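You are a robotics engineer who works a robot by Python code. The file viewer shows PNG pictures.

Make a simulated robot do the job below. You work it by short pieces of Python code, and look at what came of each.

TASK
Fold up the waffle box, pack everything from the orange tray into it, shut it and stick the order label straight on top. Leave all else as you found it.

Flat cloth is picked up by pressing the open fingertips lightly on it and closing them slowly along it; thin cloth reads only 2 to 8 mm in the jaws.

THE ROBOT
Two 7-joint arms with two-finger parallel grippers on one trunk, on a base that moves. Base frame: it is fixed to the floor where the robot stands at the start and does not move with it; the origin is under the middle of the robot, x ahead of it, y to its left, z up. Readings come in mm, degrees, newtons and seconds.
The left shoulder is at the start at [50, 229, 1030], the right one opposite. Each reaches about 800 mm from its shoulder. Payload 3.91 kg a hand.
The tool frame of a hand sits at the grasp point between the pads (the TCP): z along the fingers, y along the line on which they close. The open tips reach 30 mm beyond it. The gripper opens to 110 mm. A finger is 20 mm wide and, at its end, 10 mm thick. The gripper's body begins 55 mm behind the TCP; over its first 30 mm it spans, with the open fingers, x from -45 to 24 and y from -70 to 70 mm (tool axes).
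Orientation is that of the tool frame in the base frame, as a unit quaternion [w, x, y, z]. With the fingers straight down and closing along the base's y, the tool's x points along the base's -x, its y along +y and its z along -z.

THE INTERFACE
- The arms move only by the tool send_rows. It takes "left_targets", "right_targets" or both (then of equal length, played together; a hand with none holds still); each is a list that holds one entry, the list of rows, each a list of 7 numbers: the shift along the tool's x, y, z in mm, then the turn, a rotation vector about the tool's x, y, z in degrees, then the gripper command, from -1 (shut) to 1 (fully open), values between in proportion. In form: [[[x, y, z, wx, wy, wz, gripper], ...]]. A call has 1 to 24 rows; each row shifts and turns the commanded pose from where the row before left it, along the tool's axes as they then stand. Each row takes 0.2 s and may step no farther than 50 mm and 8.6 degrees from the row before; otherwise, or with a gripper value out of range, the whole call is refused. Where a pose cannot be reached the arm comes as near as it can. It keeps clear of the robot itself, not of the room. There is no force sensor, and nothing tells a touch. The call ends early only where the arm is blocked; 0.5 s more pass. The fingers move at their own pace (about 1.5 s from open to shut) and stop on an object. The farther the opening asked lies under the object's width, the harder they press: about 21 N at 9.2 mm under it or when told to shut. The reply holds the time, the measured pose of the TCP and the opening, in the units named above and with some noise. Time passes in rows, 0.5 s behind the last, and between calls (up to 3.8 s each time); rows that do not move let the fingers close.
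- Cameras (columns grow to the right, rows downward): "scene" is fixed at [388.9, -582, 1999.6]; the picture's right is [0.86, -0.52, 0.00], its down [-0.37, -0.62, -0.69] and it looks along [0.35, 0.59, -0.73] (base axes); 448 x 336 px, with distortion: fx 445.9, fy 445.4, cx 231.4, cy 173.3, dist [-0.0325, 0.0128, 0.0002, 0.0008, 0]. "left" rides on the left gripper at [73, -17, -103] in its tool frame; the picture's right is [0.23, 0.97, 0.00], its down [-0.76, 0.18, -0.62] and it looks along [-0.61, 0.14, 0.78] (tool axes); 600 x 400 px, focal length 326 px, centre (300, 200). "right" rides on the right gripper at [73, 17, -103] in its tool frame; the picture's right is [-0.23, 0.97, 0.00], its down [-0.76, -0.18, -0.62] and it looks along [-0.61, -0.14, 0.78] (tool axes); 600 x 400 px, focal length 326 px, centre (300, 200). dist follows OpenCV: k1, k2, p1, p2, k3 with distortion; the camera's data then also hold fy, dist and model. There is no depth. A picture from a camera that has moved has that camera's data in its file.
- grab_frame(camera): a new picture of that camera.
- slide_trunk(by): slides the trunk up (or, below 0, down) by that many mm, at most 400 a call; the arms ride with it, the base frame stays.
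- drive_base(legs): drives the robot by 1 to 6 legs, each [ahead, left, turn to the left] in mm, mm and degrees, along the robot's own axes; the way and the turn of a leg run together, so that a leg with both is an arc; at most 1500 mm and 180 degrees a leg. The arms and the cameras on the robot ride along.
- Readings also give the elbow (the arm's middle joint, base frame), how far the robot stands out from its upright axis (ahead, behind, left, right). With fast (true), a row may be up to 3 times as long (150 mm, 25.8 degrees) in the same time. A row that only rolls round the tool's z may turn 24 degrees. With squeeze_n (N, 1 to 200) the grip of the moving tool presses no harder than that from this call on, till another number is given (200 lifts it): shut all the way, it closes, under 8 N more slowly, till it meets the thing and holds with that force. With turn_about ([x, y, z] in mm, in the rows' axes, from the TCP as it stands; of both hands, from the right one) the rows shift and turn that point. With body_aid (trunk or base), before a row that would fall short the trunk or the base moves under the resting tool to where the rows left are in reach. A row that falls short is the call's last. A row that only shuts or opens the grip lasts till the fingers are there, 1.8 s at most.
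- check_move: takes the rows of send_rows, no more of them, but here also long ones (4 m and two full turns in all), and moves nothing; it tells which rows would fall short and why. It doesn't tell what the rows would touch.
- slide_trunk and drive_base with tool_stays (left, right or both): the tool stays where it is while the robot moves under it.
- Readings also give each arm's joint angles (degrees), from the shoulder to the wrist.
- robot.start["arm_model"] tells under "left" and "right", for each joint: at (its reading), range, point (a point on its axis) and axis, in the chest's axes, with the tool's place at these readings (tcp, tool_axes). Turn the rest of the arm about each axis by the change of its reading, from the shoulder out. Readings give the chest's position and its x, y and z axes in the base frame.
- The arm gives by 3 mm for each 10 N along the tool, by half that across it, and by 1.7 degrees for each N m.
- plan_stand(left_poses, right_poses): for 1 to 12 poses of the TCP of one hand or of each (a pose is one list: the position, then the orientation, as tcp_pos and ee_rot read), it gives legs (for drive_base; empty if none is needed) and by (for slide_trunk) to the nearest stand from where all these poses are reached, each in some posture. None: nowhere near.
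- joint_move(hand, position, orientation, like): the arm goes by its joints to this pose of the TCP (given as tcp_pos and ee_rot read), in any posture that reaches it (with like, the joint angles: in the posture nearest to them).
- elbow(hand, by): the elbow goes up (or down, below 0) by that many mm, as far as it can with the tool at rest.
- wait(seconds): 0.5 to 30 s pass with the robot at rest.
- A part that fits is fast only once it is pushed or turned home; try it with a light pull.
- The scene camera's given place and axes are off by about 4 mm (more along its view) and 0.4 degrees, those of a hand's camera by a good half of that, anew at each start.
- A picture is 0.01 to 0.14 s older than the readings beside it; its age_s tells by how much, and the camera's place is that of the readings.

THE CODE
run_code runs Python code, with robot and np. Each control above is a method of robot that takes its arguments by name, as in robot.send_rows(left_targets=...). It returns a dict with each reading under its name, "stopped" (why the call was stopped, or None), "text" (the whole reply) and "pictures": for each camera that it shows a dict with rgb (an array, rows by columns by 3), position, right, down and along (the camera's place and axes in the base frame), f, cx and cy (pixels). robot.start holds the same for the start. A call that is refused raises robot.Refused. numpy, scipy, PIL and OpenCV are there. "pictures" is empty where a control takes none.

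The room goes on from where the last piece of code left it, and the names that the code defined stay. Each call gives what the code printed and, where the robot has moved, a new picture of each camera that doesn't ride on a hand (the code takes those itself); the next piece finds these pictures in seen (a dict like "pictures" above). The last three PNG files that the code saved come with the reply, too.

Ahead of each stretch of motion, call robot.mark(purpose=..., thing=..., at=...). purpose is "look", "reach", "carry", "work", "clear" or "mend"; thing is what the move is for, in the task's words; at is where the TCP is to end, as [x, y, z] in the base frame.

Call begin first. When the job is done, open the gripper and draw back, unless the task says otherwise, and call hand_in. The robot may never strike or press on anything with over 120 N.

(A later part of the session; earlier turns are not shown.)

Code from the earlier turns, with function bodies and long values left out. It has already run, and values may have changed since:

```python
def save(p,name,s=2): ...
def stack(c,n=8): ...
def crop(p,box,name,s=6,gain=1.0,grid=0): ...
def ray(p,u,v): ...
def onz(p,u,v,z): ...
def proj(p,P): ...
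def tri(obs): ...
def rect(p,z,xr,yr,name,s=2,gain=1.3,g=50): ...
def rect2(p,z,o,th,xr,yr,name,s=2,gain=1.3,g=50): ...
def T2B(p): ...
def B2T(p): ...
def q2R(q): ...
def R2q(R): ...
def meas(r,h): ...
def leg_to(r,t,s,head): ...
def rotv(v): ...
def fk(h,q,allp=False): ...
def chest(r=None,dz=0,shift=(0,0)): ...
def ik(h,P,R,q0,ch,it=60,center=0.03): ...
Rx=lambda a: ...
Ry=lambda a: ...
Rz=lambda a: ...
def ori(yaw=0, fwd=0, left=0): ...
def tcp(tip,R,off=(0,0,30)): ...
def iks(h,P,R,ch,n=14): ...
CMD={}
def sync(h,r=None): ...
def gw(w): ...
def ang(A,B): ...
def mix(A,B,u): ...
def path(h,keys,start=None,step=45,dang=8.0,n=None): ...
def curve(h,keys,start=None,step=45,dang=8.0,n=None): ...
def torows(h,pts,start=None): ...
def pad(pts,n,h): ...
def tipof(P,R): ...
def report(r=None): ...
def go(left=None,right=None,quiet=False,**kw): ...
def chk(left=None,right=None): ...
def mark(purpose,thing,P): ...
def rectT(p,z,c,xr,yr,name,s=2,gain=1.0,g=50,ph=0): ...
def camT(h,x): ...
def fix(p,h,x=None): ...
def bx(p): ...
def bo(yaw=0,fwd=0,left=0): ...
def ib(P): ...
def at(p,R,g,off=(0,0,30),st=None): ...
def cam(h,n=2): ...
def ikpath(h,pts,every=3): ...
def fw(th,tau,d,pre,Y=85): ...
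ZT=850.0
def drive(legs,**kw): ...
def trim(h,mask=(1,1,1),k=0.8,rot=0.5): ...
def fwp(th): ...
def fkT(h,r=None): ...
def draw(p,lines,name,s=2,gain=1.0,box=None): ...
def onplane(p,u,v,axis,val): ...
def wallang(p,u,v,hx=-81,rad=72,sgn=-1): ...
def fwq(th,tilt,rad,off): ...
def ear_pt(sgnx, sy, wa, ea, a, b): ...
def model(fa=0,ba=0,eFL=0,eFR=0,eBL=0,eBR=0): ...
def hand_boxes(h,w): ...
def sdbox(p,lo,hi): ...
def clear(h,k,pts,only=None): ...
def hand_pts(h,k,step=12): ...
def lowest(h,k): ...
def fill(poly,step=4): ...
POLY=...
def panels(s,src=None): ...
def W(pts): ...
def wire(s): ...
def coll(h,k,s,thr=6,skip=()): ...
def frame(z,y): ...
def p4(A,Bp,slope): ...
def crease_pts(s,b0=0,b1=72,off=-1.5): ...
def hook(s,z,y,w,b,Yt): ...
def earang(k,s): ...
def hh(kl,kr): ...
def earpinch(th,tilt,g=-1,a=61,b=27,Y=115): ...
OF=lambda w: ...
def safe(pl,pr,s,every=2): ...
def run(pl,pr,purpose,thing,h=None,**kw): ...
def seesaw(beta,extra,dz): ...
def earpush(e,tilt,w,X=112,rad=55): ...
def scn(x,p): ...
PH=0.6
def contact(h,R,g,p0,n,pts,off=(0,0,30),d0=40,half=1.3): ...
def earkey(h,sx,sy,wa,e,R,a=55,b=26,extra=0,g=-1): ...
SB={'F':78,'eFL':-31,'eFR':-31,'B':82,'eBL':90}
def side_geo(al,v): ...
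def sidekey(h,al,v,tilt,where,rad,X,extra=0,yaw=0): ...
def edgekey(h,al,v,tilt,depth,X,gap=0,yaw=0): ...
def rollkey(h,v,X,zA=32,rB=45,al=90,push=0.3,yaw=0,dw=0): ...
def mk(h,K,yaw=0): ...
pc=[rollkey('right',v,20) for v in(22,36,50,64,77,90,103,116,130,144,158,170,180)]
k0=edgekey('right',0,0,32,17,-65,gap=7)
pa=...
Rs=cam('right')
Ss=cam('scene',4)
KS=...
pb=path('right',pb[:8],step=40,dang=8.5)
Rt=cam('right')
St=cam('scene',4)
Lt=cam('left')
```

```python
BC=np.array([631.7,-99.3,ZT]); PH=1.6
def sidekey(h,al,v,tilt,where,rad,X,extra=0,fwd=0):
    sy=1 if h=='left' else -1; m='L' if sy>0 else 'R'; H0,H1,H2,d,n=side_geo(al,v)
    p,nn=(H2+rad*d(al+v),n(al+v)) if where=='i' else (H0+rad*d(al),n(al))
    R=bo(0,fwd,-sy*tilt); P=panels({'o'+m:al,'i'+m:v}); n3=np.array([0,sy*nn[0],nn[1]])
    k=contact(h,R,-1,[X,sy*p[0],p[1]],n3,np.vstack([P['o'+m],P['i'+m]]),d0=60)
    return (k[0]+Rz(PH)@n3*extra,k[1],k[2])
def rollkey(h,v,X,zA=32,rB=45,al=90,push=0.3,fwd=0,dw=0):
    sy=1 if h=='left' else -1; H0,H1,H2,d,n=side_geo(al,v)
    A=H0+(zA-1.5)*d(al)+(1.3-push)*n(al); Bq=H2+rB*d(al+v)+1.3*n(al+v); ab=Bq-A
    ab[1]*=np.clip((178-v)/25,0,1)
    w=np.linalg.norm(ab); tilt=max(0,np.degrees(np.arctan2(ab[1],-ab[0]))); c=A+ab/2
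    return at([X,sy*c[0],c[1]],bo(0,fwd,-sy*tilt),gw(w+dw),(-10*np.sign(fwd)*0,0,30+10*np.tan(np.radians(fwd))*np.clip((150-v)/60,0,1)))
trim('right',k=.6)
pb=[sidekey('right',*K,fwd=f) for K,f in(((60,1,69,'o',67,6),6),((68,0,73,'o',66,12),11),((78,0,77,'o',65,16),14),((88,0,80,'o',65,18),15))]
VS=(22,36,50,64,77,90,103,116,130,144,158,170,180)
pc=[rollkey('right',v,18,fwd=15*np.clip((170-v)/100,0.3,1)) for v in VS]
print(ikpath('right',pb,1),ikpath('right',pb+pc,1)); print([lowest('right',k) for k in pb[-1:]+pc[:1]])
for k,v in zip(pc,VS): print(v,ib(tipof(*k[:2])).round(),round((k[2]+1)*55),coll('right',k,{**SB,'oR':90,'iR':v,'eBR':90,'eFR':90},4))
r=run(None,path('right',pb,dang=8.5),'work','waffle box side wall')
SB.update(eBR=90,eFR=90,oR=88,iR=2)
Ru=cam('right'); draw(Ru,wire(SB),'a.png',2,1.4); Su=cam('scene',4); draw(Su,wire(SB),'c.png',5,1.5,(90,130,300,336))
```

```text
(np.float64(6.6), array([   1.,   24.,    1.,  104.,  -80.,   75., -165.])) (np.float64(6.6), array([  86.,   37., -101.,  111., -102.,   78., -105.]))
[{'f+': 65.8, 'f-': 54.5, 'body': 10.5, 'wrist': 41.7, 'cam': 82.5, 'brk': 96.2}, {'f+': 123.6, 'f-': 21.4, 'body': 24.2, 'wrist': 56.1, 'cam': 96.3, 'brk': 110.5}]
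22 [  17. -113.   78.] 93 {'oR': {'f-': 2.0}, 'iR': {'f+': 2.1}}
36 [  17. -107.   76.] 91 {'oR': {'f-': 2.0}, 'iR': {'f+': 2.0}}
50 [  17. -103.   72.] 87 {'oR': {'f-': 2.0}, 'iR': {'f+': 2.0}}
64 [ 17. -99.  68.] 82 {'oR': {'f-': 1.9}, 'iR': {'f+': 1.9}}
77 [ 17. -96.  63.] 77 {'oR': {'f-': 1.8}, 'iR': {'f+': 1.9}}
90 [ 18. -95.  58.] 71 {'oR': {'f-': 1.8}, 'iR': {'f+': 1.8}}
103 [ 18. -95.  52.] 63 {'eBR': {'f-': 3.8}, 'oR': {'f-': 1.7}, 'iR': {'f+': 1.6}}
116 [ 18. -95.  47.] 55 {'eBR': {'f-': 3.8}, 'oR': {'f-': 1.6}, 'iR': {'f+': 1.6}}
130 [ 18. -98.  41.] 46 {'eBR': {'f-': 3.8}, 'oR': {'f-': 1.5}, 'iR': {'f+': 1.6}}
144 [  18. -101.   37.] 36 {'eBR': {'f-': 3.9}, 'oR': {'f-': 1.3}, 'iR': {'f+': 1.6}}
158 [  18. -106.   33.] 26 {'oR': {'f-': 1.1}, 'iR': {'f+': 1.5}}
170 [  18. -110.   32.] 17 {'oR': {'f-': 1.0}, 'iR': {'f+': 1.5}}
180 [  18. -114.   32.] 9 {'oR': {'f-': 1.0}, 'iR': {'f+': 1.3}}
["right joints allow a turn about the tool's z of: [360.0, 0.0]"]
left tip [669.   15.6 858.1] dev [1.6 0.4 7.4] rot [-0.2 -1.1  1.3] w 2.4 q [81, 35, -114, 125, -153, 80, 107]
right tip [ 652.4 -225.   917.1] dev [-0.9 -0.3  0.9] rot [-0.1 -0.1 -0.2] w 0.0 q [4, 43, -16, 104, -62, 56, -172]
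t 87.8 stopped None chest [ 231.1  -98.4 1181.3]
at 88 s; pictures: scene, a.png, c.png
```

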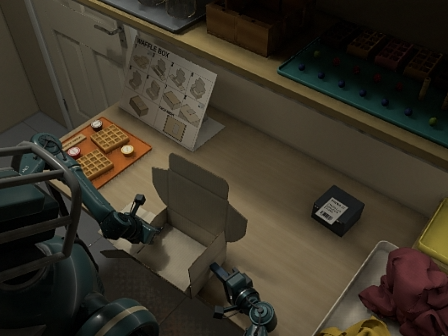

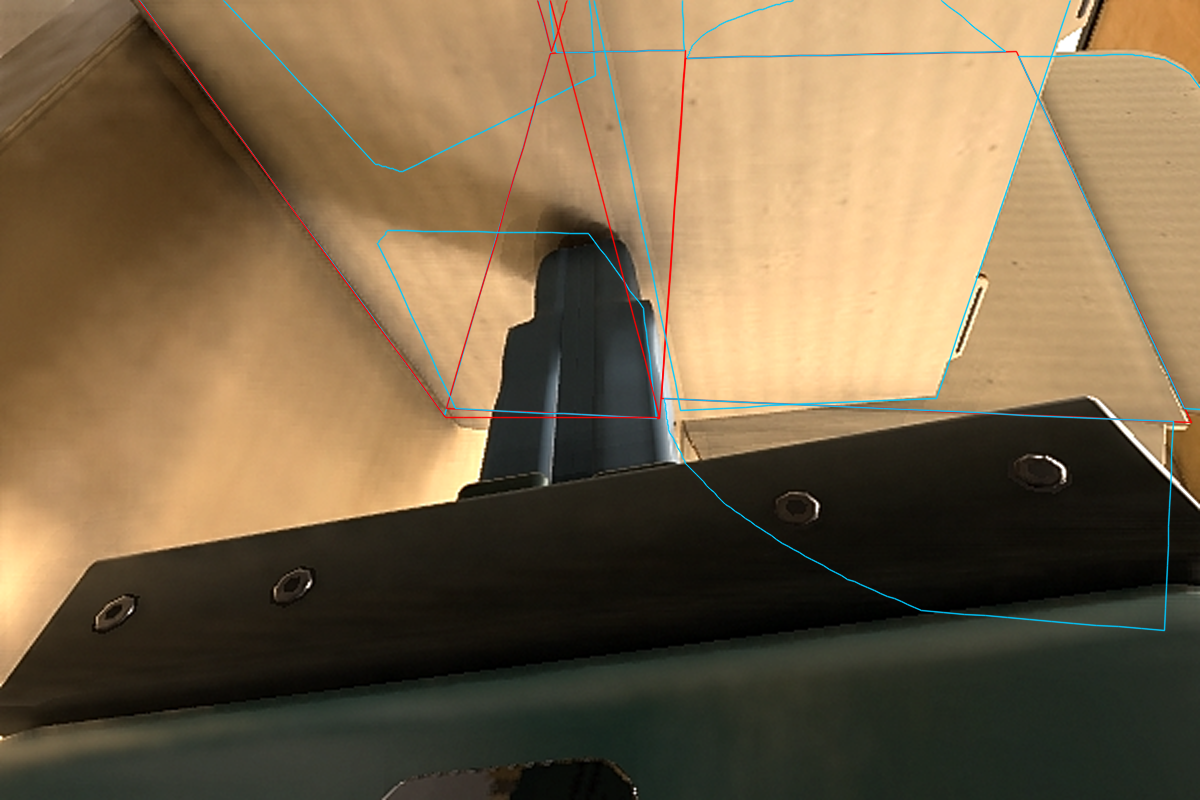

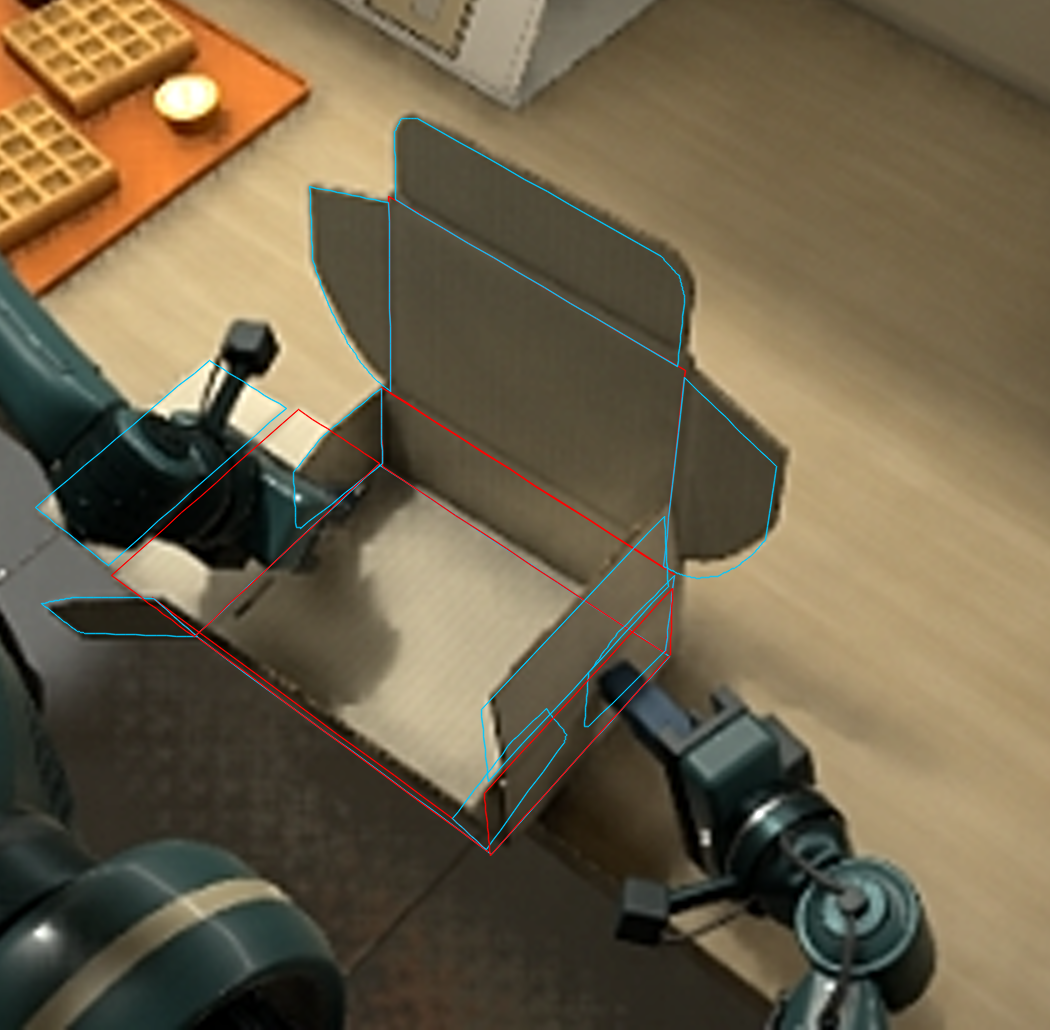

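```python
PH=3.4; BC=np.array([635.5,-101.0,ZT]); SB.update(F=71,oR=89)
draw(Ru,wire(SB),'a.png',2,1.4); draw(Su,wire(SB),'c.png',5,1.5,(90,130,300,336)); Lu=cam('left'); draw(Lu,wire(SB),'b.png')
```

```text
at 88 s; pictures: a.png, c.png, b.png
```

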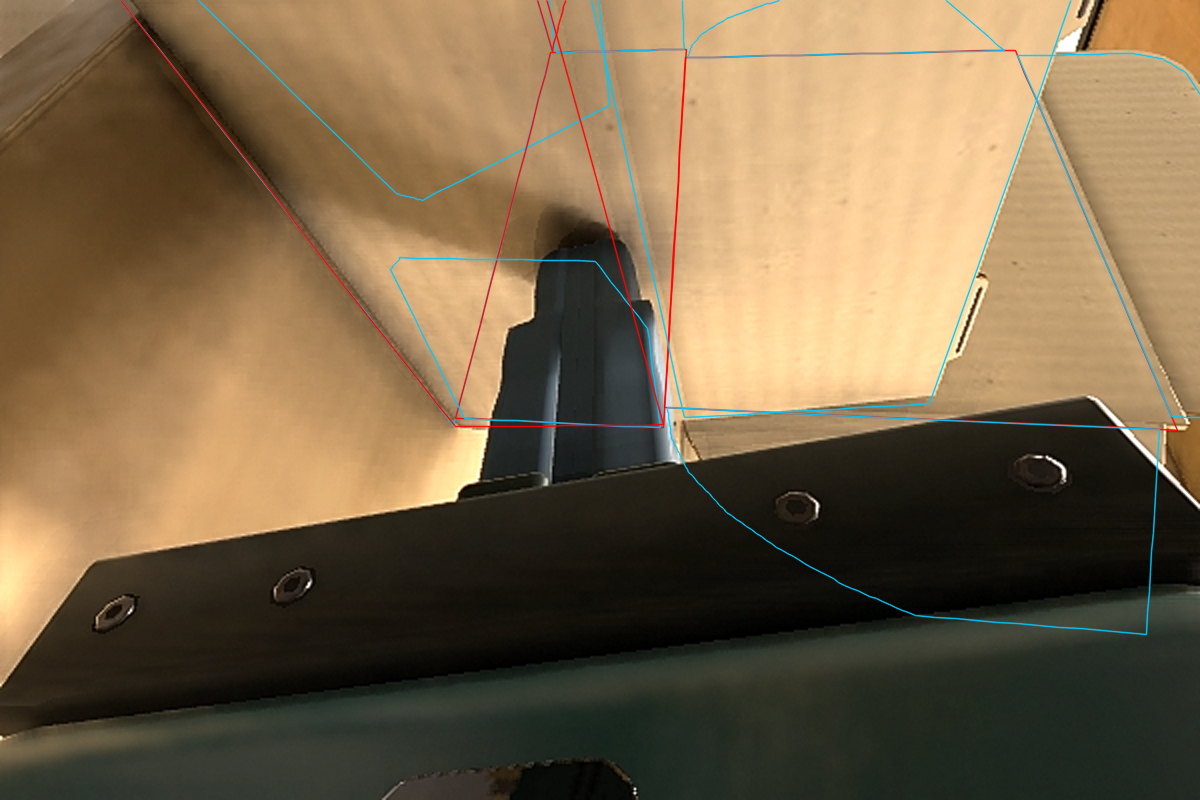

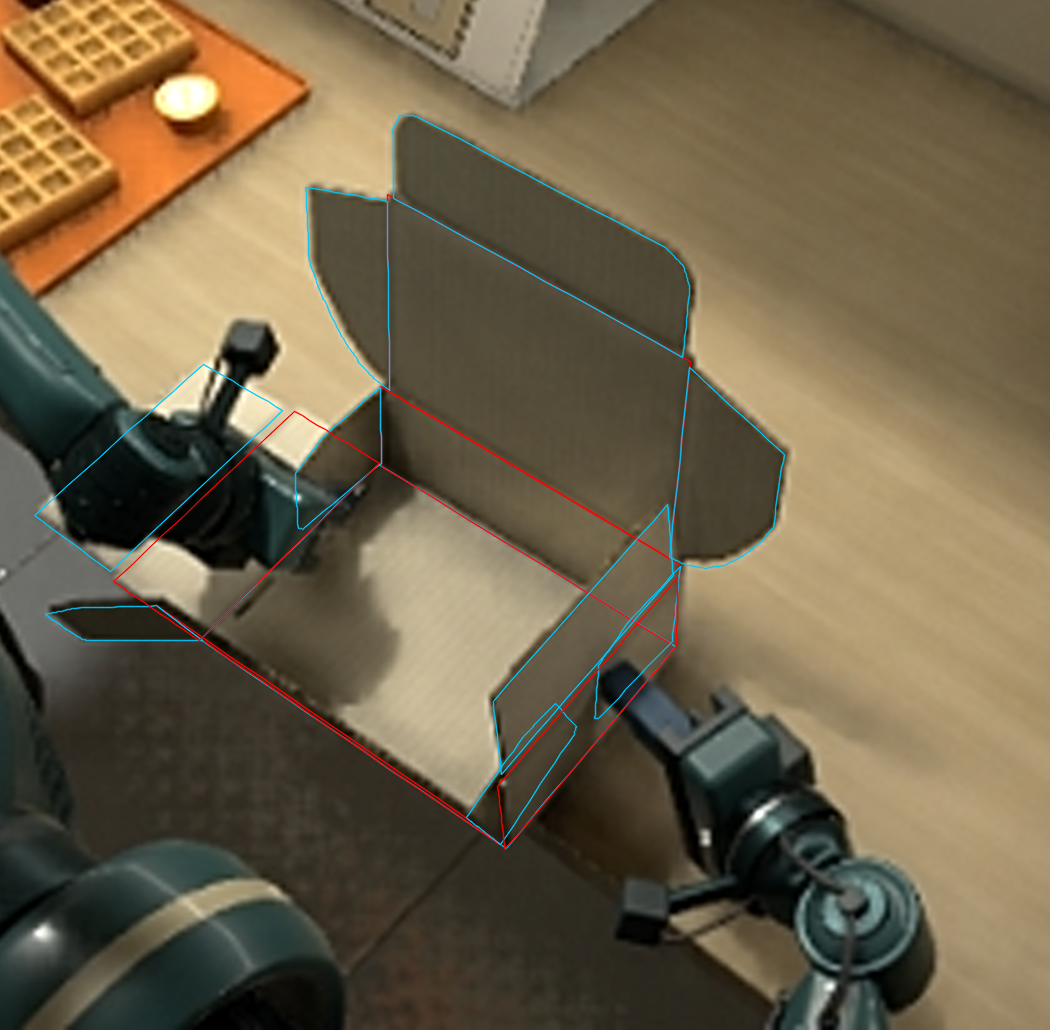

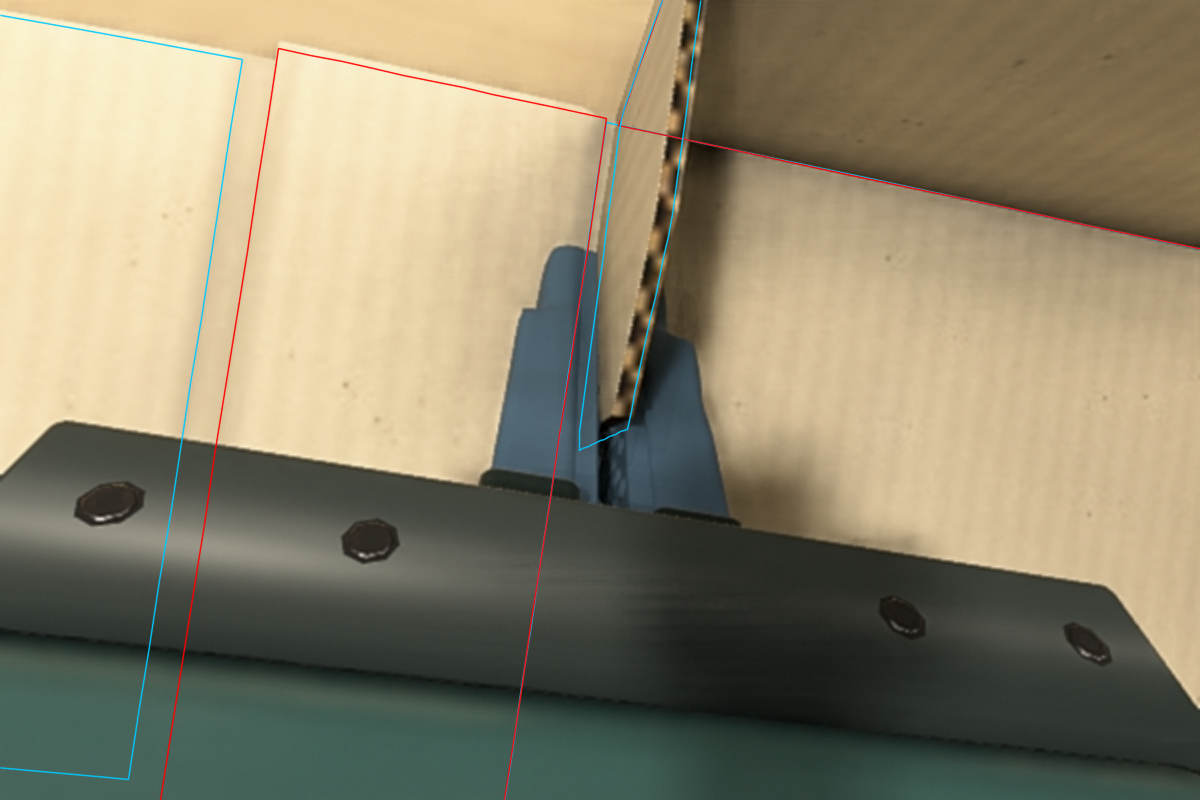

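```python
def openkeys(h,X,fwd):
    sy=1 if h=='left' else -1; kend=rollkey(h,22,X,fwd=fwd); R=kend[1]; lo=-np.sign((Rz(-PH)@R)[2,1]); out=[]
    pe=ib(kend[0]+R@np.array([0,lo*(kend[2]+1)*27.5,30]))
    for w,gap in((14,3.5),(28,4.5),(42,3.5),(56,2),(70,.7),(82,.2)):
        out.append(at([pe[0],pe[1]+sy*gap,66+(pe[2]-66)*w/93],R,gw(w),(0,lo*w/2,30)))
    return out
trim('right',k=.6)
FW=lambda v:17*np.clip((170-v)/100,0.25,1)
VS=(22,35,48,61,74,87,100,113)
pc=openkeys('right',17,17)+[rollkey('right',v,17,fwd=FW(v)) for v in VS]
pc=path('right',pc,dang=8.5); print(len(pc),ikpath('right',pc,1))
r=run(None,pc,'work','waffle box side wall')
SB.update(oR=90,iR=113,F=76)
Rv=cam('right'); draw(Rv,wire(SB),'a.png',2,1.2); save(Rv,'b.png'); Sv=cam('scene',4); draw(Sv,wire(SB),'c.png',5,1.5,(90,130,300,336))
```

```text
14 (np.float64(7.1), array([  64.,   53.,  -78.,  115.,  -98.,   57., -123.]))
["right joints allow a turn about the tool's z of: [320.0, -40.0]"]
left tip [669.   15.3 858.1] dev [1.6 0.  7.4] rot [ 0.1 -1.1  1.1] w 2.3 q [81, 35, -114, 125, -153, 79, 106]
right tip [ 658.6 -196.7  912.2] dev [ 0.4 -2.5 13.7] rot [ 1.8 -0.8  0.3] w 58.0 q [38, 45, -44, 116, -106, 75, -129]
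t 90.9 stopped None chest [ 229.5  -99.2 1182.6]
at 91 s; pictures: scene, a.png, b.png, c.png
```

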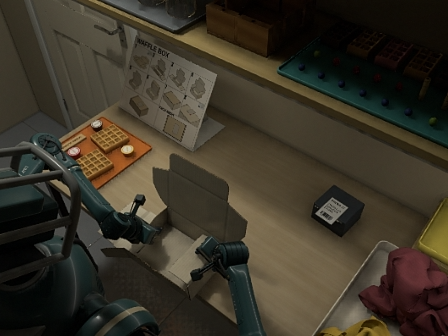

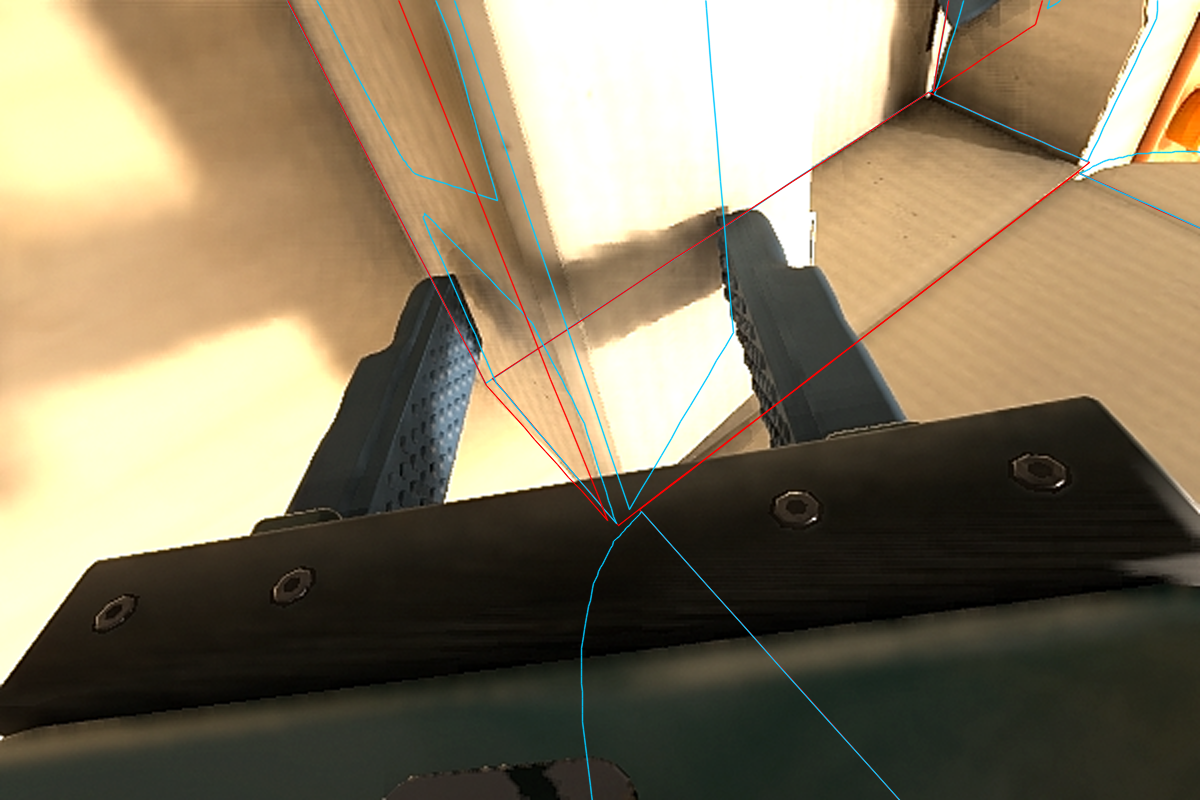

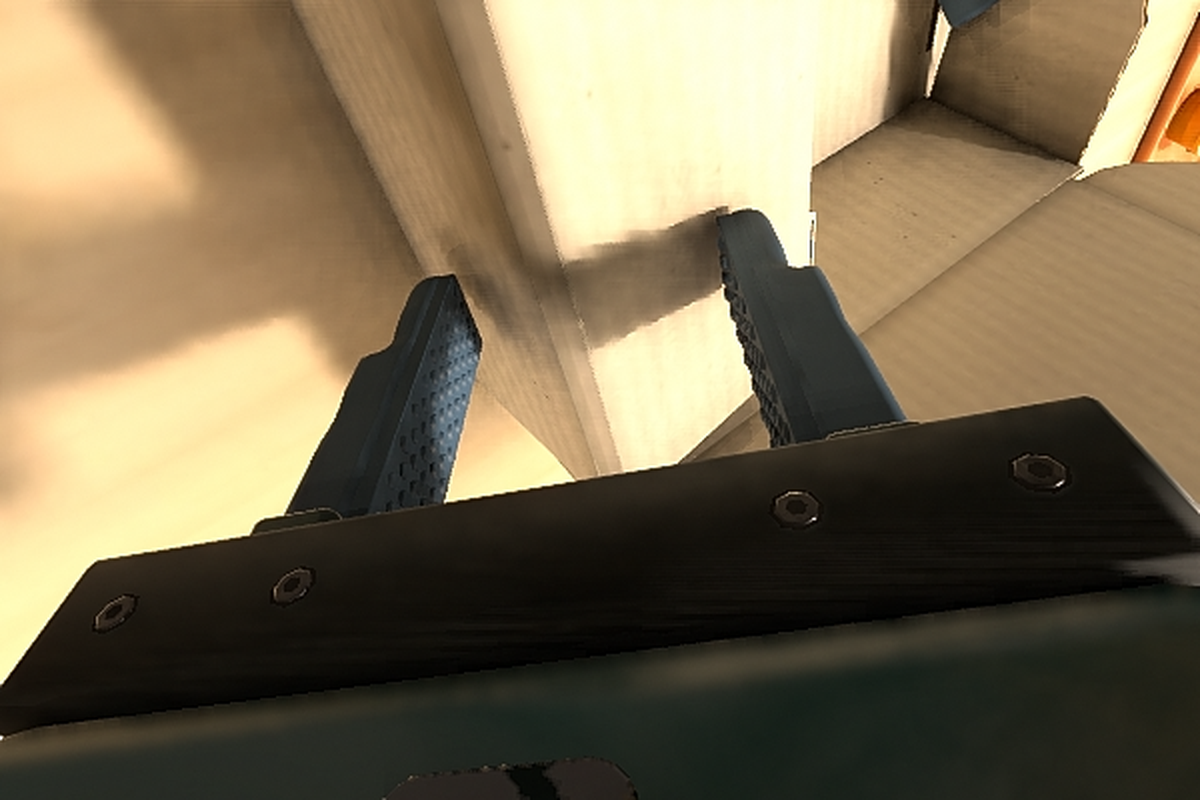

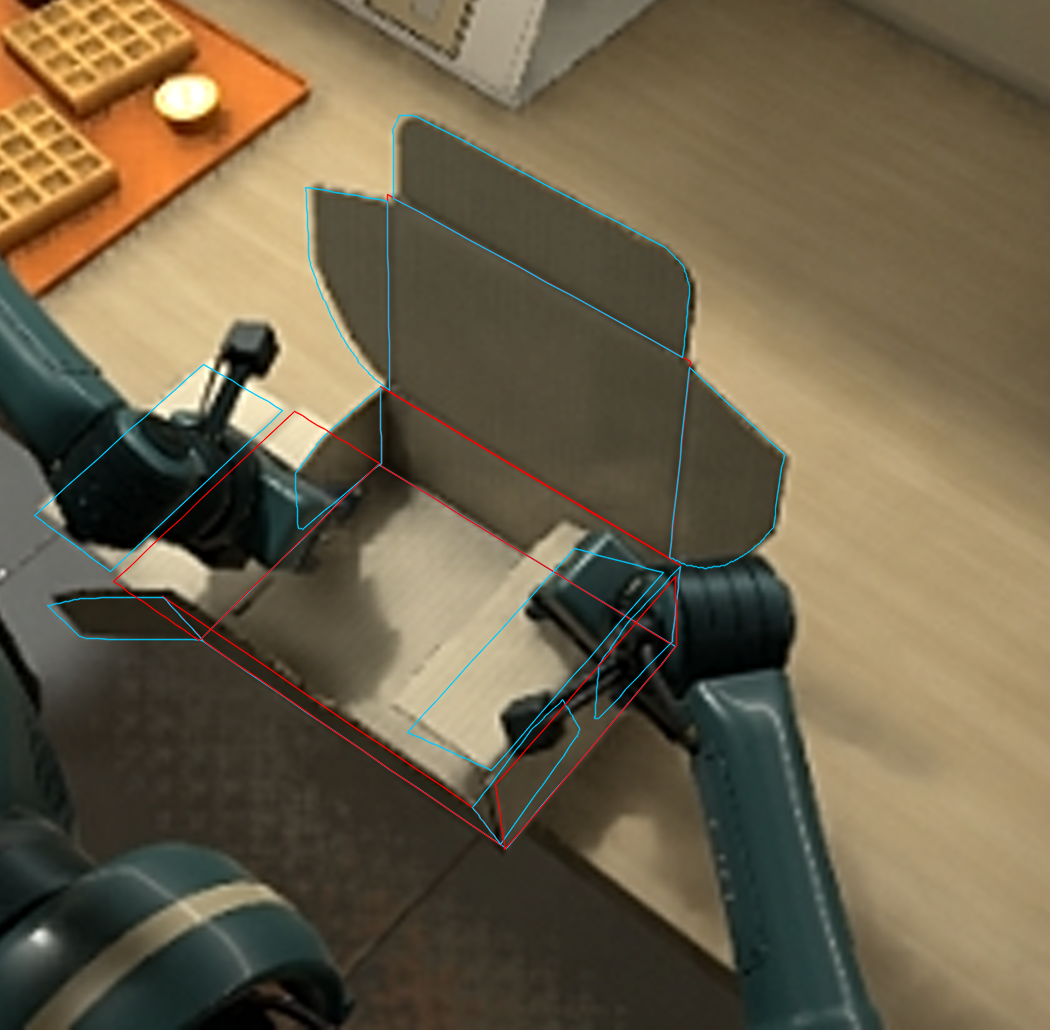

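```python
crop(Rv,(280,130,460,260),'a.png',7,1.0,10)
crop(Sv,(150,215,250,310),'c.png',11,2.0,10)
L=[]
for e,c in((90,(255,0,0)),(120,(0,255,0)),(150,(0,100,255))):
    v=panels({'B':82,'eBR':e},POLY)['eBR']; L.append((np.vstack([v,v[:1]]),c))
v=panels({'oR':92,'iR':91},POLY); L+=[(np.vstack([v[k],v[k][:1]]),(255,0,255)) for k in('oR','iR')]
draw(Rv,L,'b.png',2,1.0)
P,R=meas(r,'right'); print(ib(P+R@[0,29,30]),ib(P+R@[0,-29,30]))
```

```text
[ 17.06343209 -72.62892637  78.10123666] [  17.75246042 -121.08838144   46.23893206]
at 91 s; pictures: a.png, c.png, b.png
```

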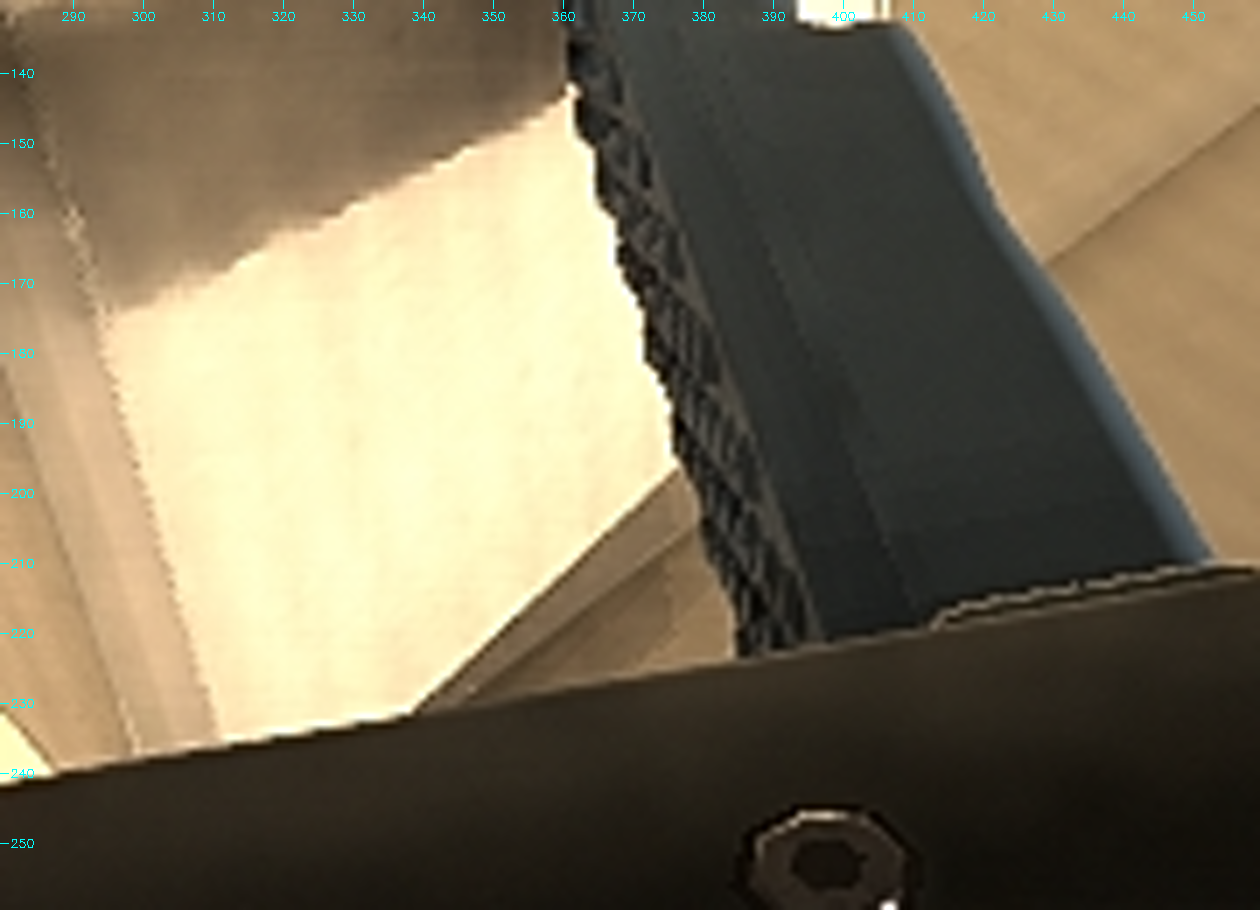

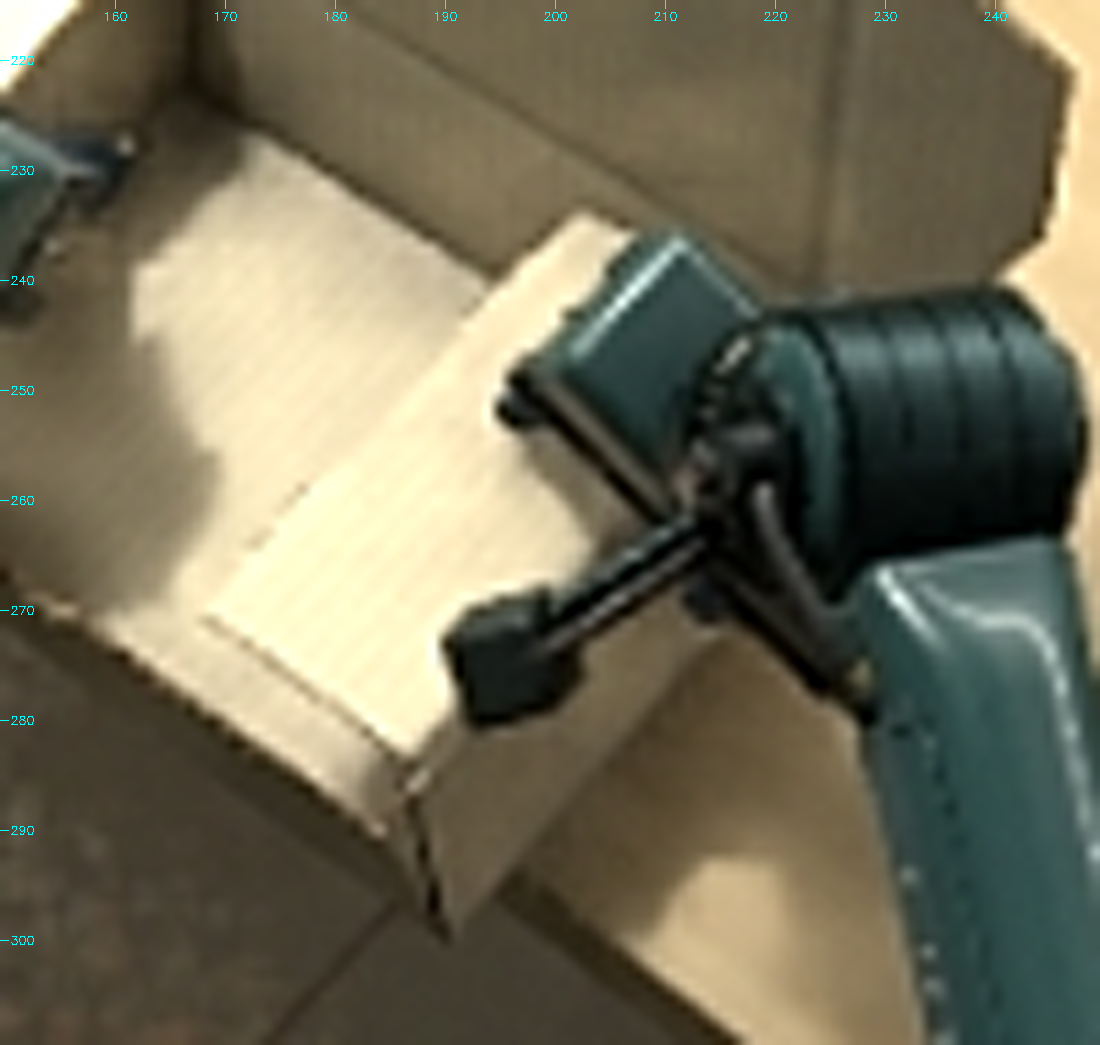

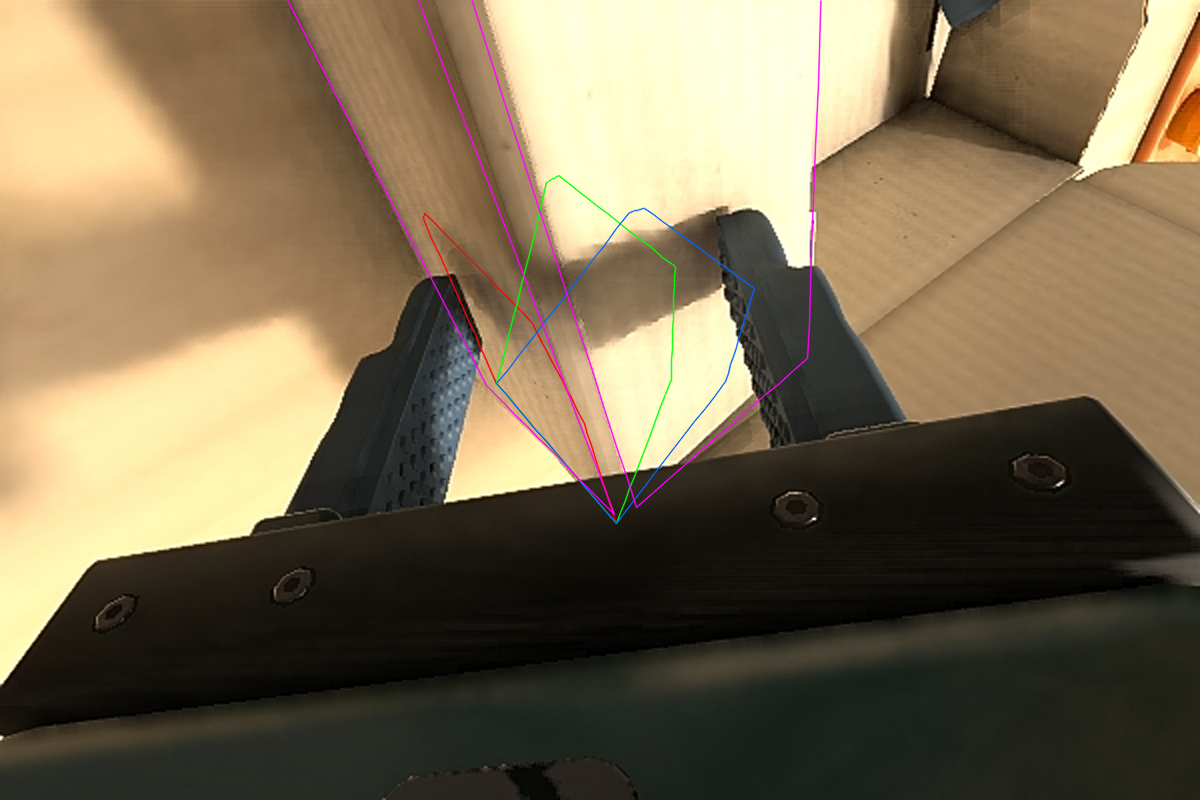

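```python
print(onplane(Sv,184.6,290.3,1,-115))
pr=[rollkey('right',v,17,fwd=FW(v)) for v in(104,96)]
r=run(None,pr,'mend','waffle box side wall')
def backhold(rot,press=0,g=-1):
    Rp=Ry(-rot); pv=np.array([81,0,1.5]); p=Rp@(np.array([37,114.5,9.0])-pv)+pv
    return at(p+[0,0,-press],Rz(PH)@Rp@ori(180,39),g)
k=backhold(-7.5,0,gw(15))
pl=[(CMD['left'][0]+[1,0,3],CMD['left'][1],gw(15)),(CMD['left'][0]+[1.5,0,8],CMD['left'][1],gw(15))]; pl+=path('left',[k],start=pl[-1],dang=4.5)
r=run(pl,None,'mend','waffle box back wall')
Lw=cam('left'); SB.update(oR=91,iR=92,F=78,B=80); draw(Lw,wire(SB),'a.png'); Sw=cam('scene',4); draw(Sw,wire(SB),'c.png',5,1.5,(90,130,300,336))
```

```text
[ -96.  -115.    71.4]
["right joints allow a turn about the tool's z of: [330.0, -40.0]"]
left tip [669.1  15.4 858.2] dev [1.6 0.1 7.4] rot [ 0.1 -1.2  1.1] w 2.3 q [81, 35, -114, 125, -153, 80, 107]
right tip [ 659.4 -194.   906.9] dev [1.7 0.5 1.4] rot [ 0.4 -0.2 -0. ] w 67.8 q [32, 48, -41, 117, -103, 66, -132]
t 91.8 stopped None chest [ 232.2  -99.1 1181.2]
["left joints allow a turn about the tool's z of: [300.0, -100.0]"]
left tip [668.5  15.2 863.2] dev [ 1.4 -0.5 -1.6] rot [ 0.1 -0.2  0.2] w 14.2 q [83, 35, -110, 123, -141, 79, 103]
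right tip [ 659.4 -194.   906.9] dev [1.7 0.6 1.5] rot [ 0.2 -0.   0. ] w 67.8 q [32, 48, -41, 117, -104, 66, -132]
t 93.6 stopped None chest [ 232.6  -97.4 1182.6]
at 94 s; pictures: scene, a.png, c.png
```

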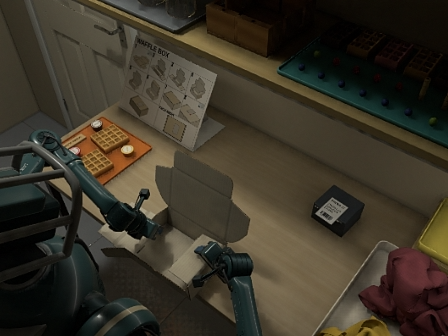

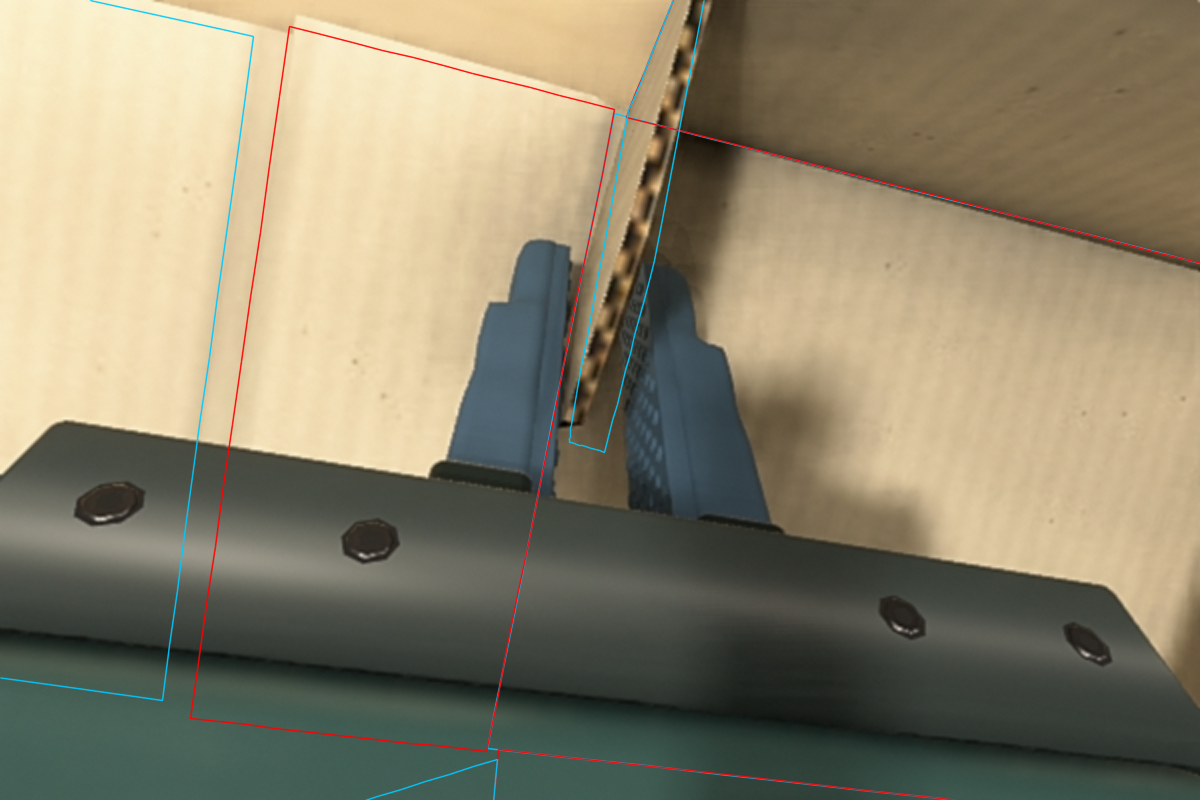

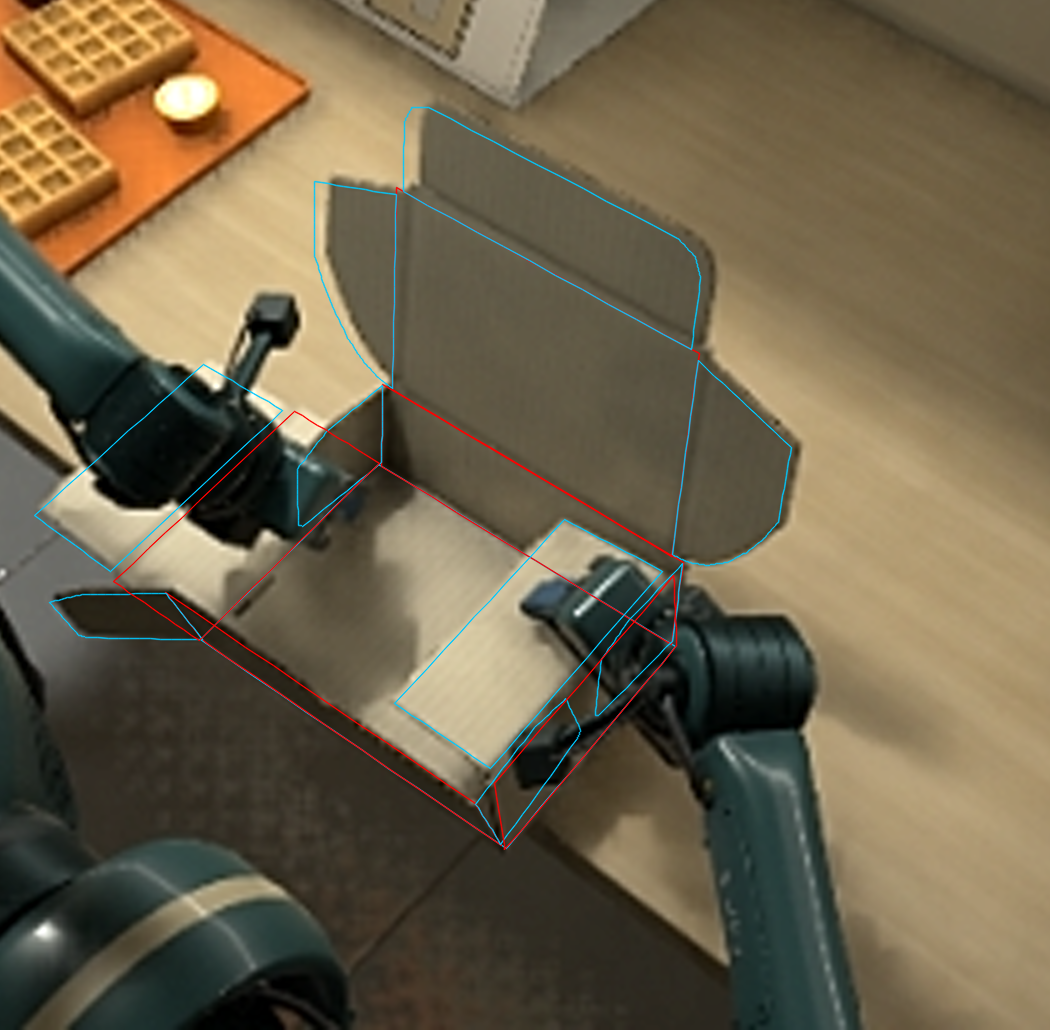

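```python
trim('left'); SB.update(B=77,eBL=74)
Rl=bo(180,0,-35)
k0=earkey('left',-1,1,78,-31,Rl,extra=9); print(ib(tipof(*k0[:2])))
pl=curve('left',[at((14,117,24),bo(180,22,-3),gw(22)),at((-12,132,32),bo(180,10,-12),gw(10)),at((-45,195,28),bo(180,3,-26),-1),at((-110,218,26),bo(180,0,-33),-1),at((-152,192,24),Rl,-1),k0],step=32)
pr=[rollkey('right',v,17,fwd=FW(v)) for v in(99,102)]
safe(pl,None,SB,1); print(ikpath('left',pl,1))
seq=((-25,78),(-8,80),(10,82),(28,84),(46,84),(64,84),(82,82),(100,80),(118,78),(134,78),(147,78),(158,78),(165,78))
pl2=[earkey('left',-1,1,wa,e,Rl,b=24) for e,wa in seq]
for k,(e,wa) in zip(pl2,seq): print(e,ib(tipof(*k[:2])).round(),min(lowest('left',k).values()),coll('left',k,{**SB,'F':wa,'eFL':e},8,skip=('eFL',)),hh(k,pr[-1]))
print(ikpath('left',pl+pl2,1))
```

```text
[-150.32640748  139.45731386   13.84507266]
rows 12 hand-hand 112.5 low {'left': 8.1, 'right': 1000000000.0} near {('left', 'eBL'): (-3.5, 'f-', 0)}
(np.float64(1.2), array([  26.,   72.,  -60.,  142., -112.,   52.,   64.]))
-25 [-136.  152.   15.] 9.1 {} 240.1
-8 [-113.  166.   21.] 15.1 {} 244.0
10 [-89. 172.  25.] 19.3 {} 241.7
28 [-70. 170.  27.] 21.6 {} 235.2
46 [-53. 163.  29.] 23.3 {} 224.2
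64 [-40. 150.  30.] 24.7 {} 209.1
82 [-32. 132.  33.] 27.4 {} 190.2
100 [-30. 116.  35.] 29.6 {} 173.7
118 [-33. 100.  37.] 31.0 {} 158.2
134 [-39.  85.  35.] 29.7 {} 146.3
147 [-47.  76.  34.] 28.1 {} 139.8
158 [-56.  68.  32.] 26.2 {} 136.8
165 [-61.  65.  31.] 25.0 {} 136.5
(np.float64(1.2), array([  53.,   52.,  -75.,  127., -106.,   58.,   72.]))
at 94 s; pictures: none, as the robot has not moved
```

```python
r=run(pl,pr,'reach','waffle box front ear')
if r:
    Lx=cam('left'); draw(Lx,wire(SB),'a.png',2,1.3); Sx=cam('scene',4); draw(Sx,wire(SB),'c.png',5,1.5,(90,130,300,336))
```

```text
["left joints allow a turn about the tool's z of: [250.0, -100.0]", "right joints allow a turn about the tool's z of: [330.0, -40.0]"]
left tip [476.2  29.1 865. ] dev [-1.  -0.3  1.3] rot [0.3 0.  0. ] w 0.0 q [73, 74, -110, 143, -112, 39, 72]
right tip [ 660.6 -194.3  908.6] dev [ 2.6 -0.2  5.6] rot [ 0.8 -0.4 -0.1] w 64.6 q [34, 47, -42, 116, -104, 69, -130]
t 96.5 stopped None chest [ 232.   -98.2 1180.9]
at 96 s; pictures: scene, a.png, c.png
```

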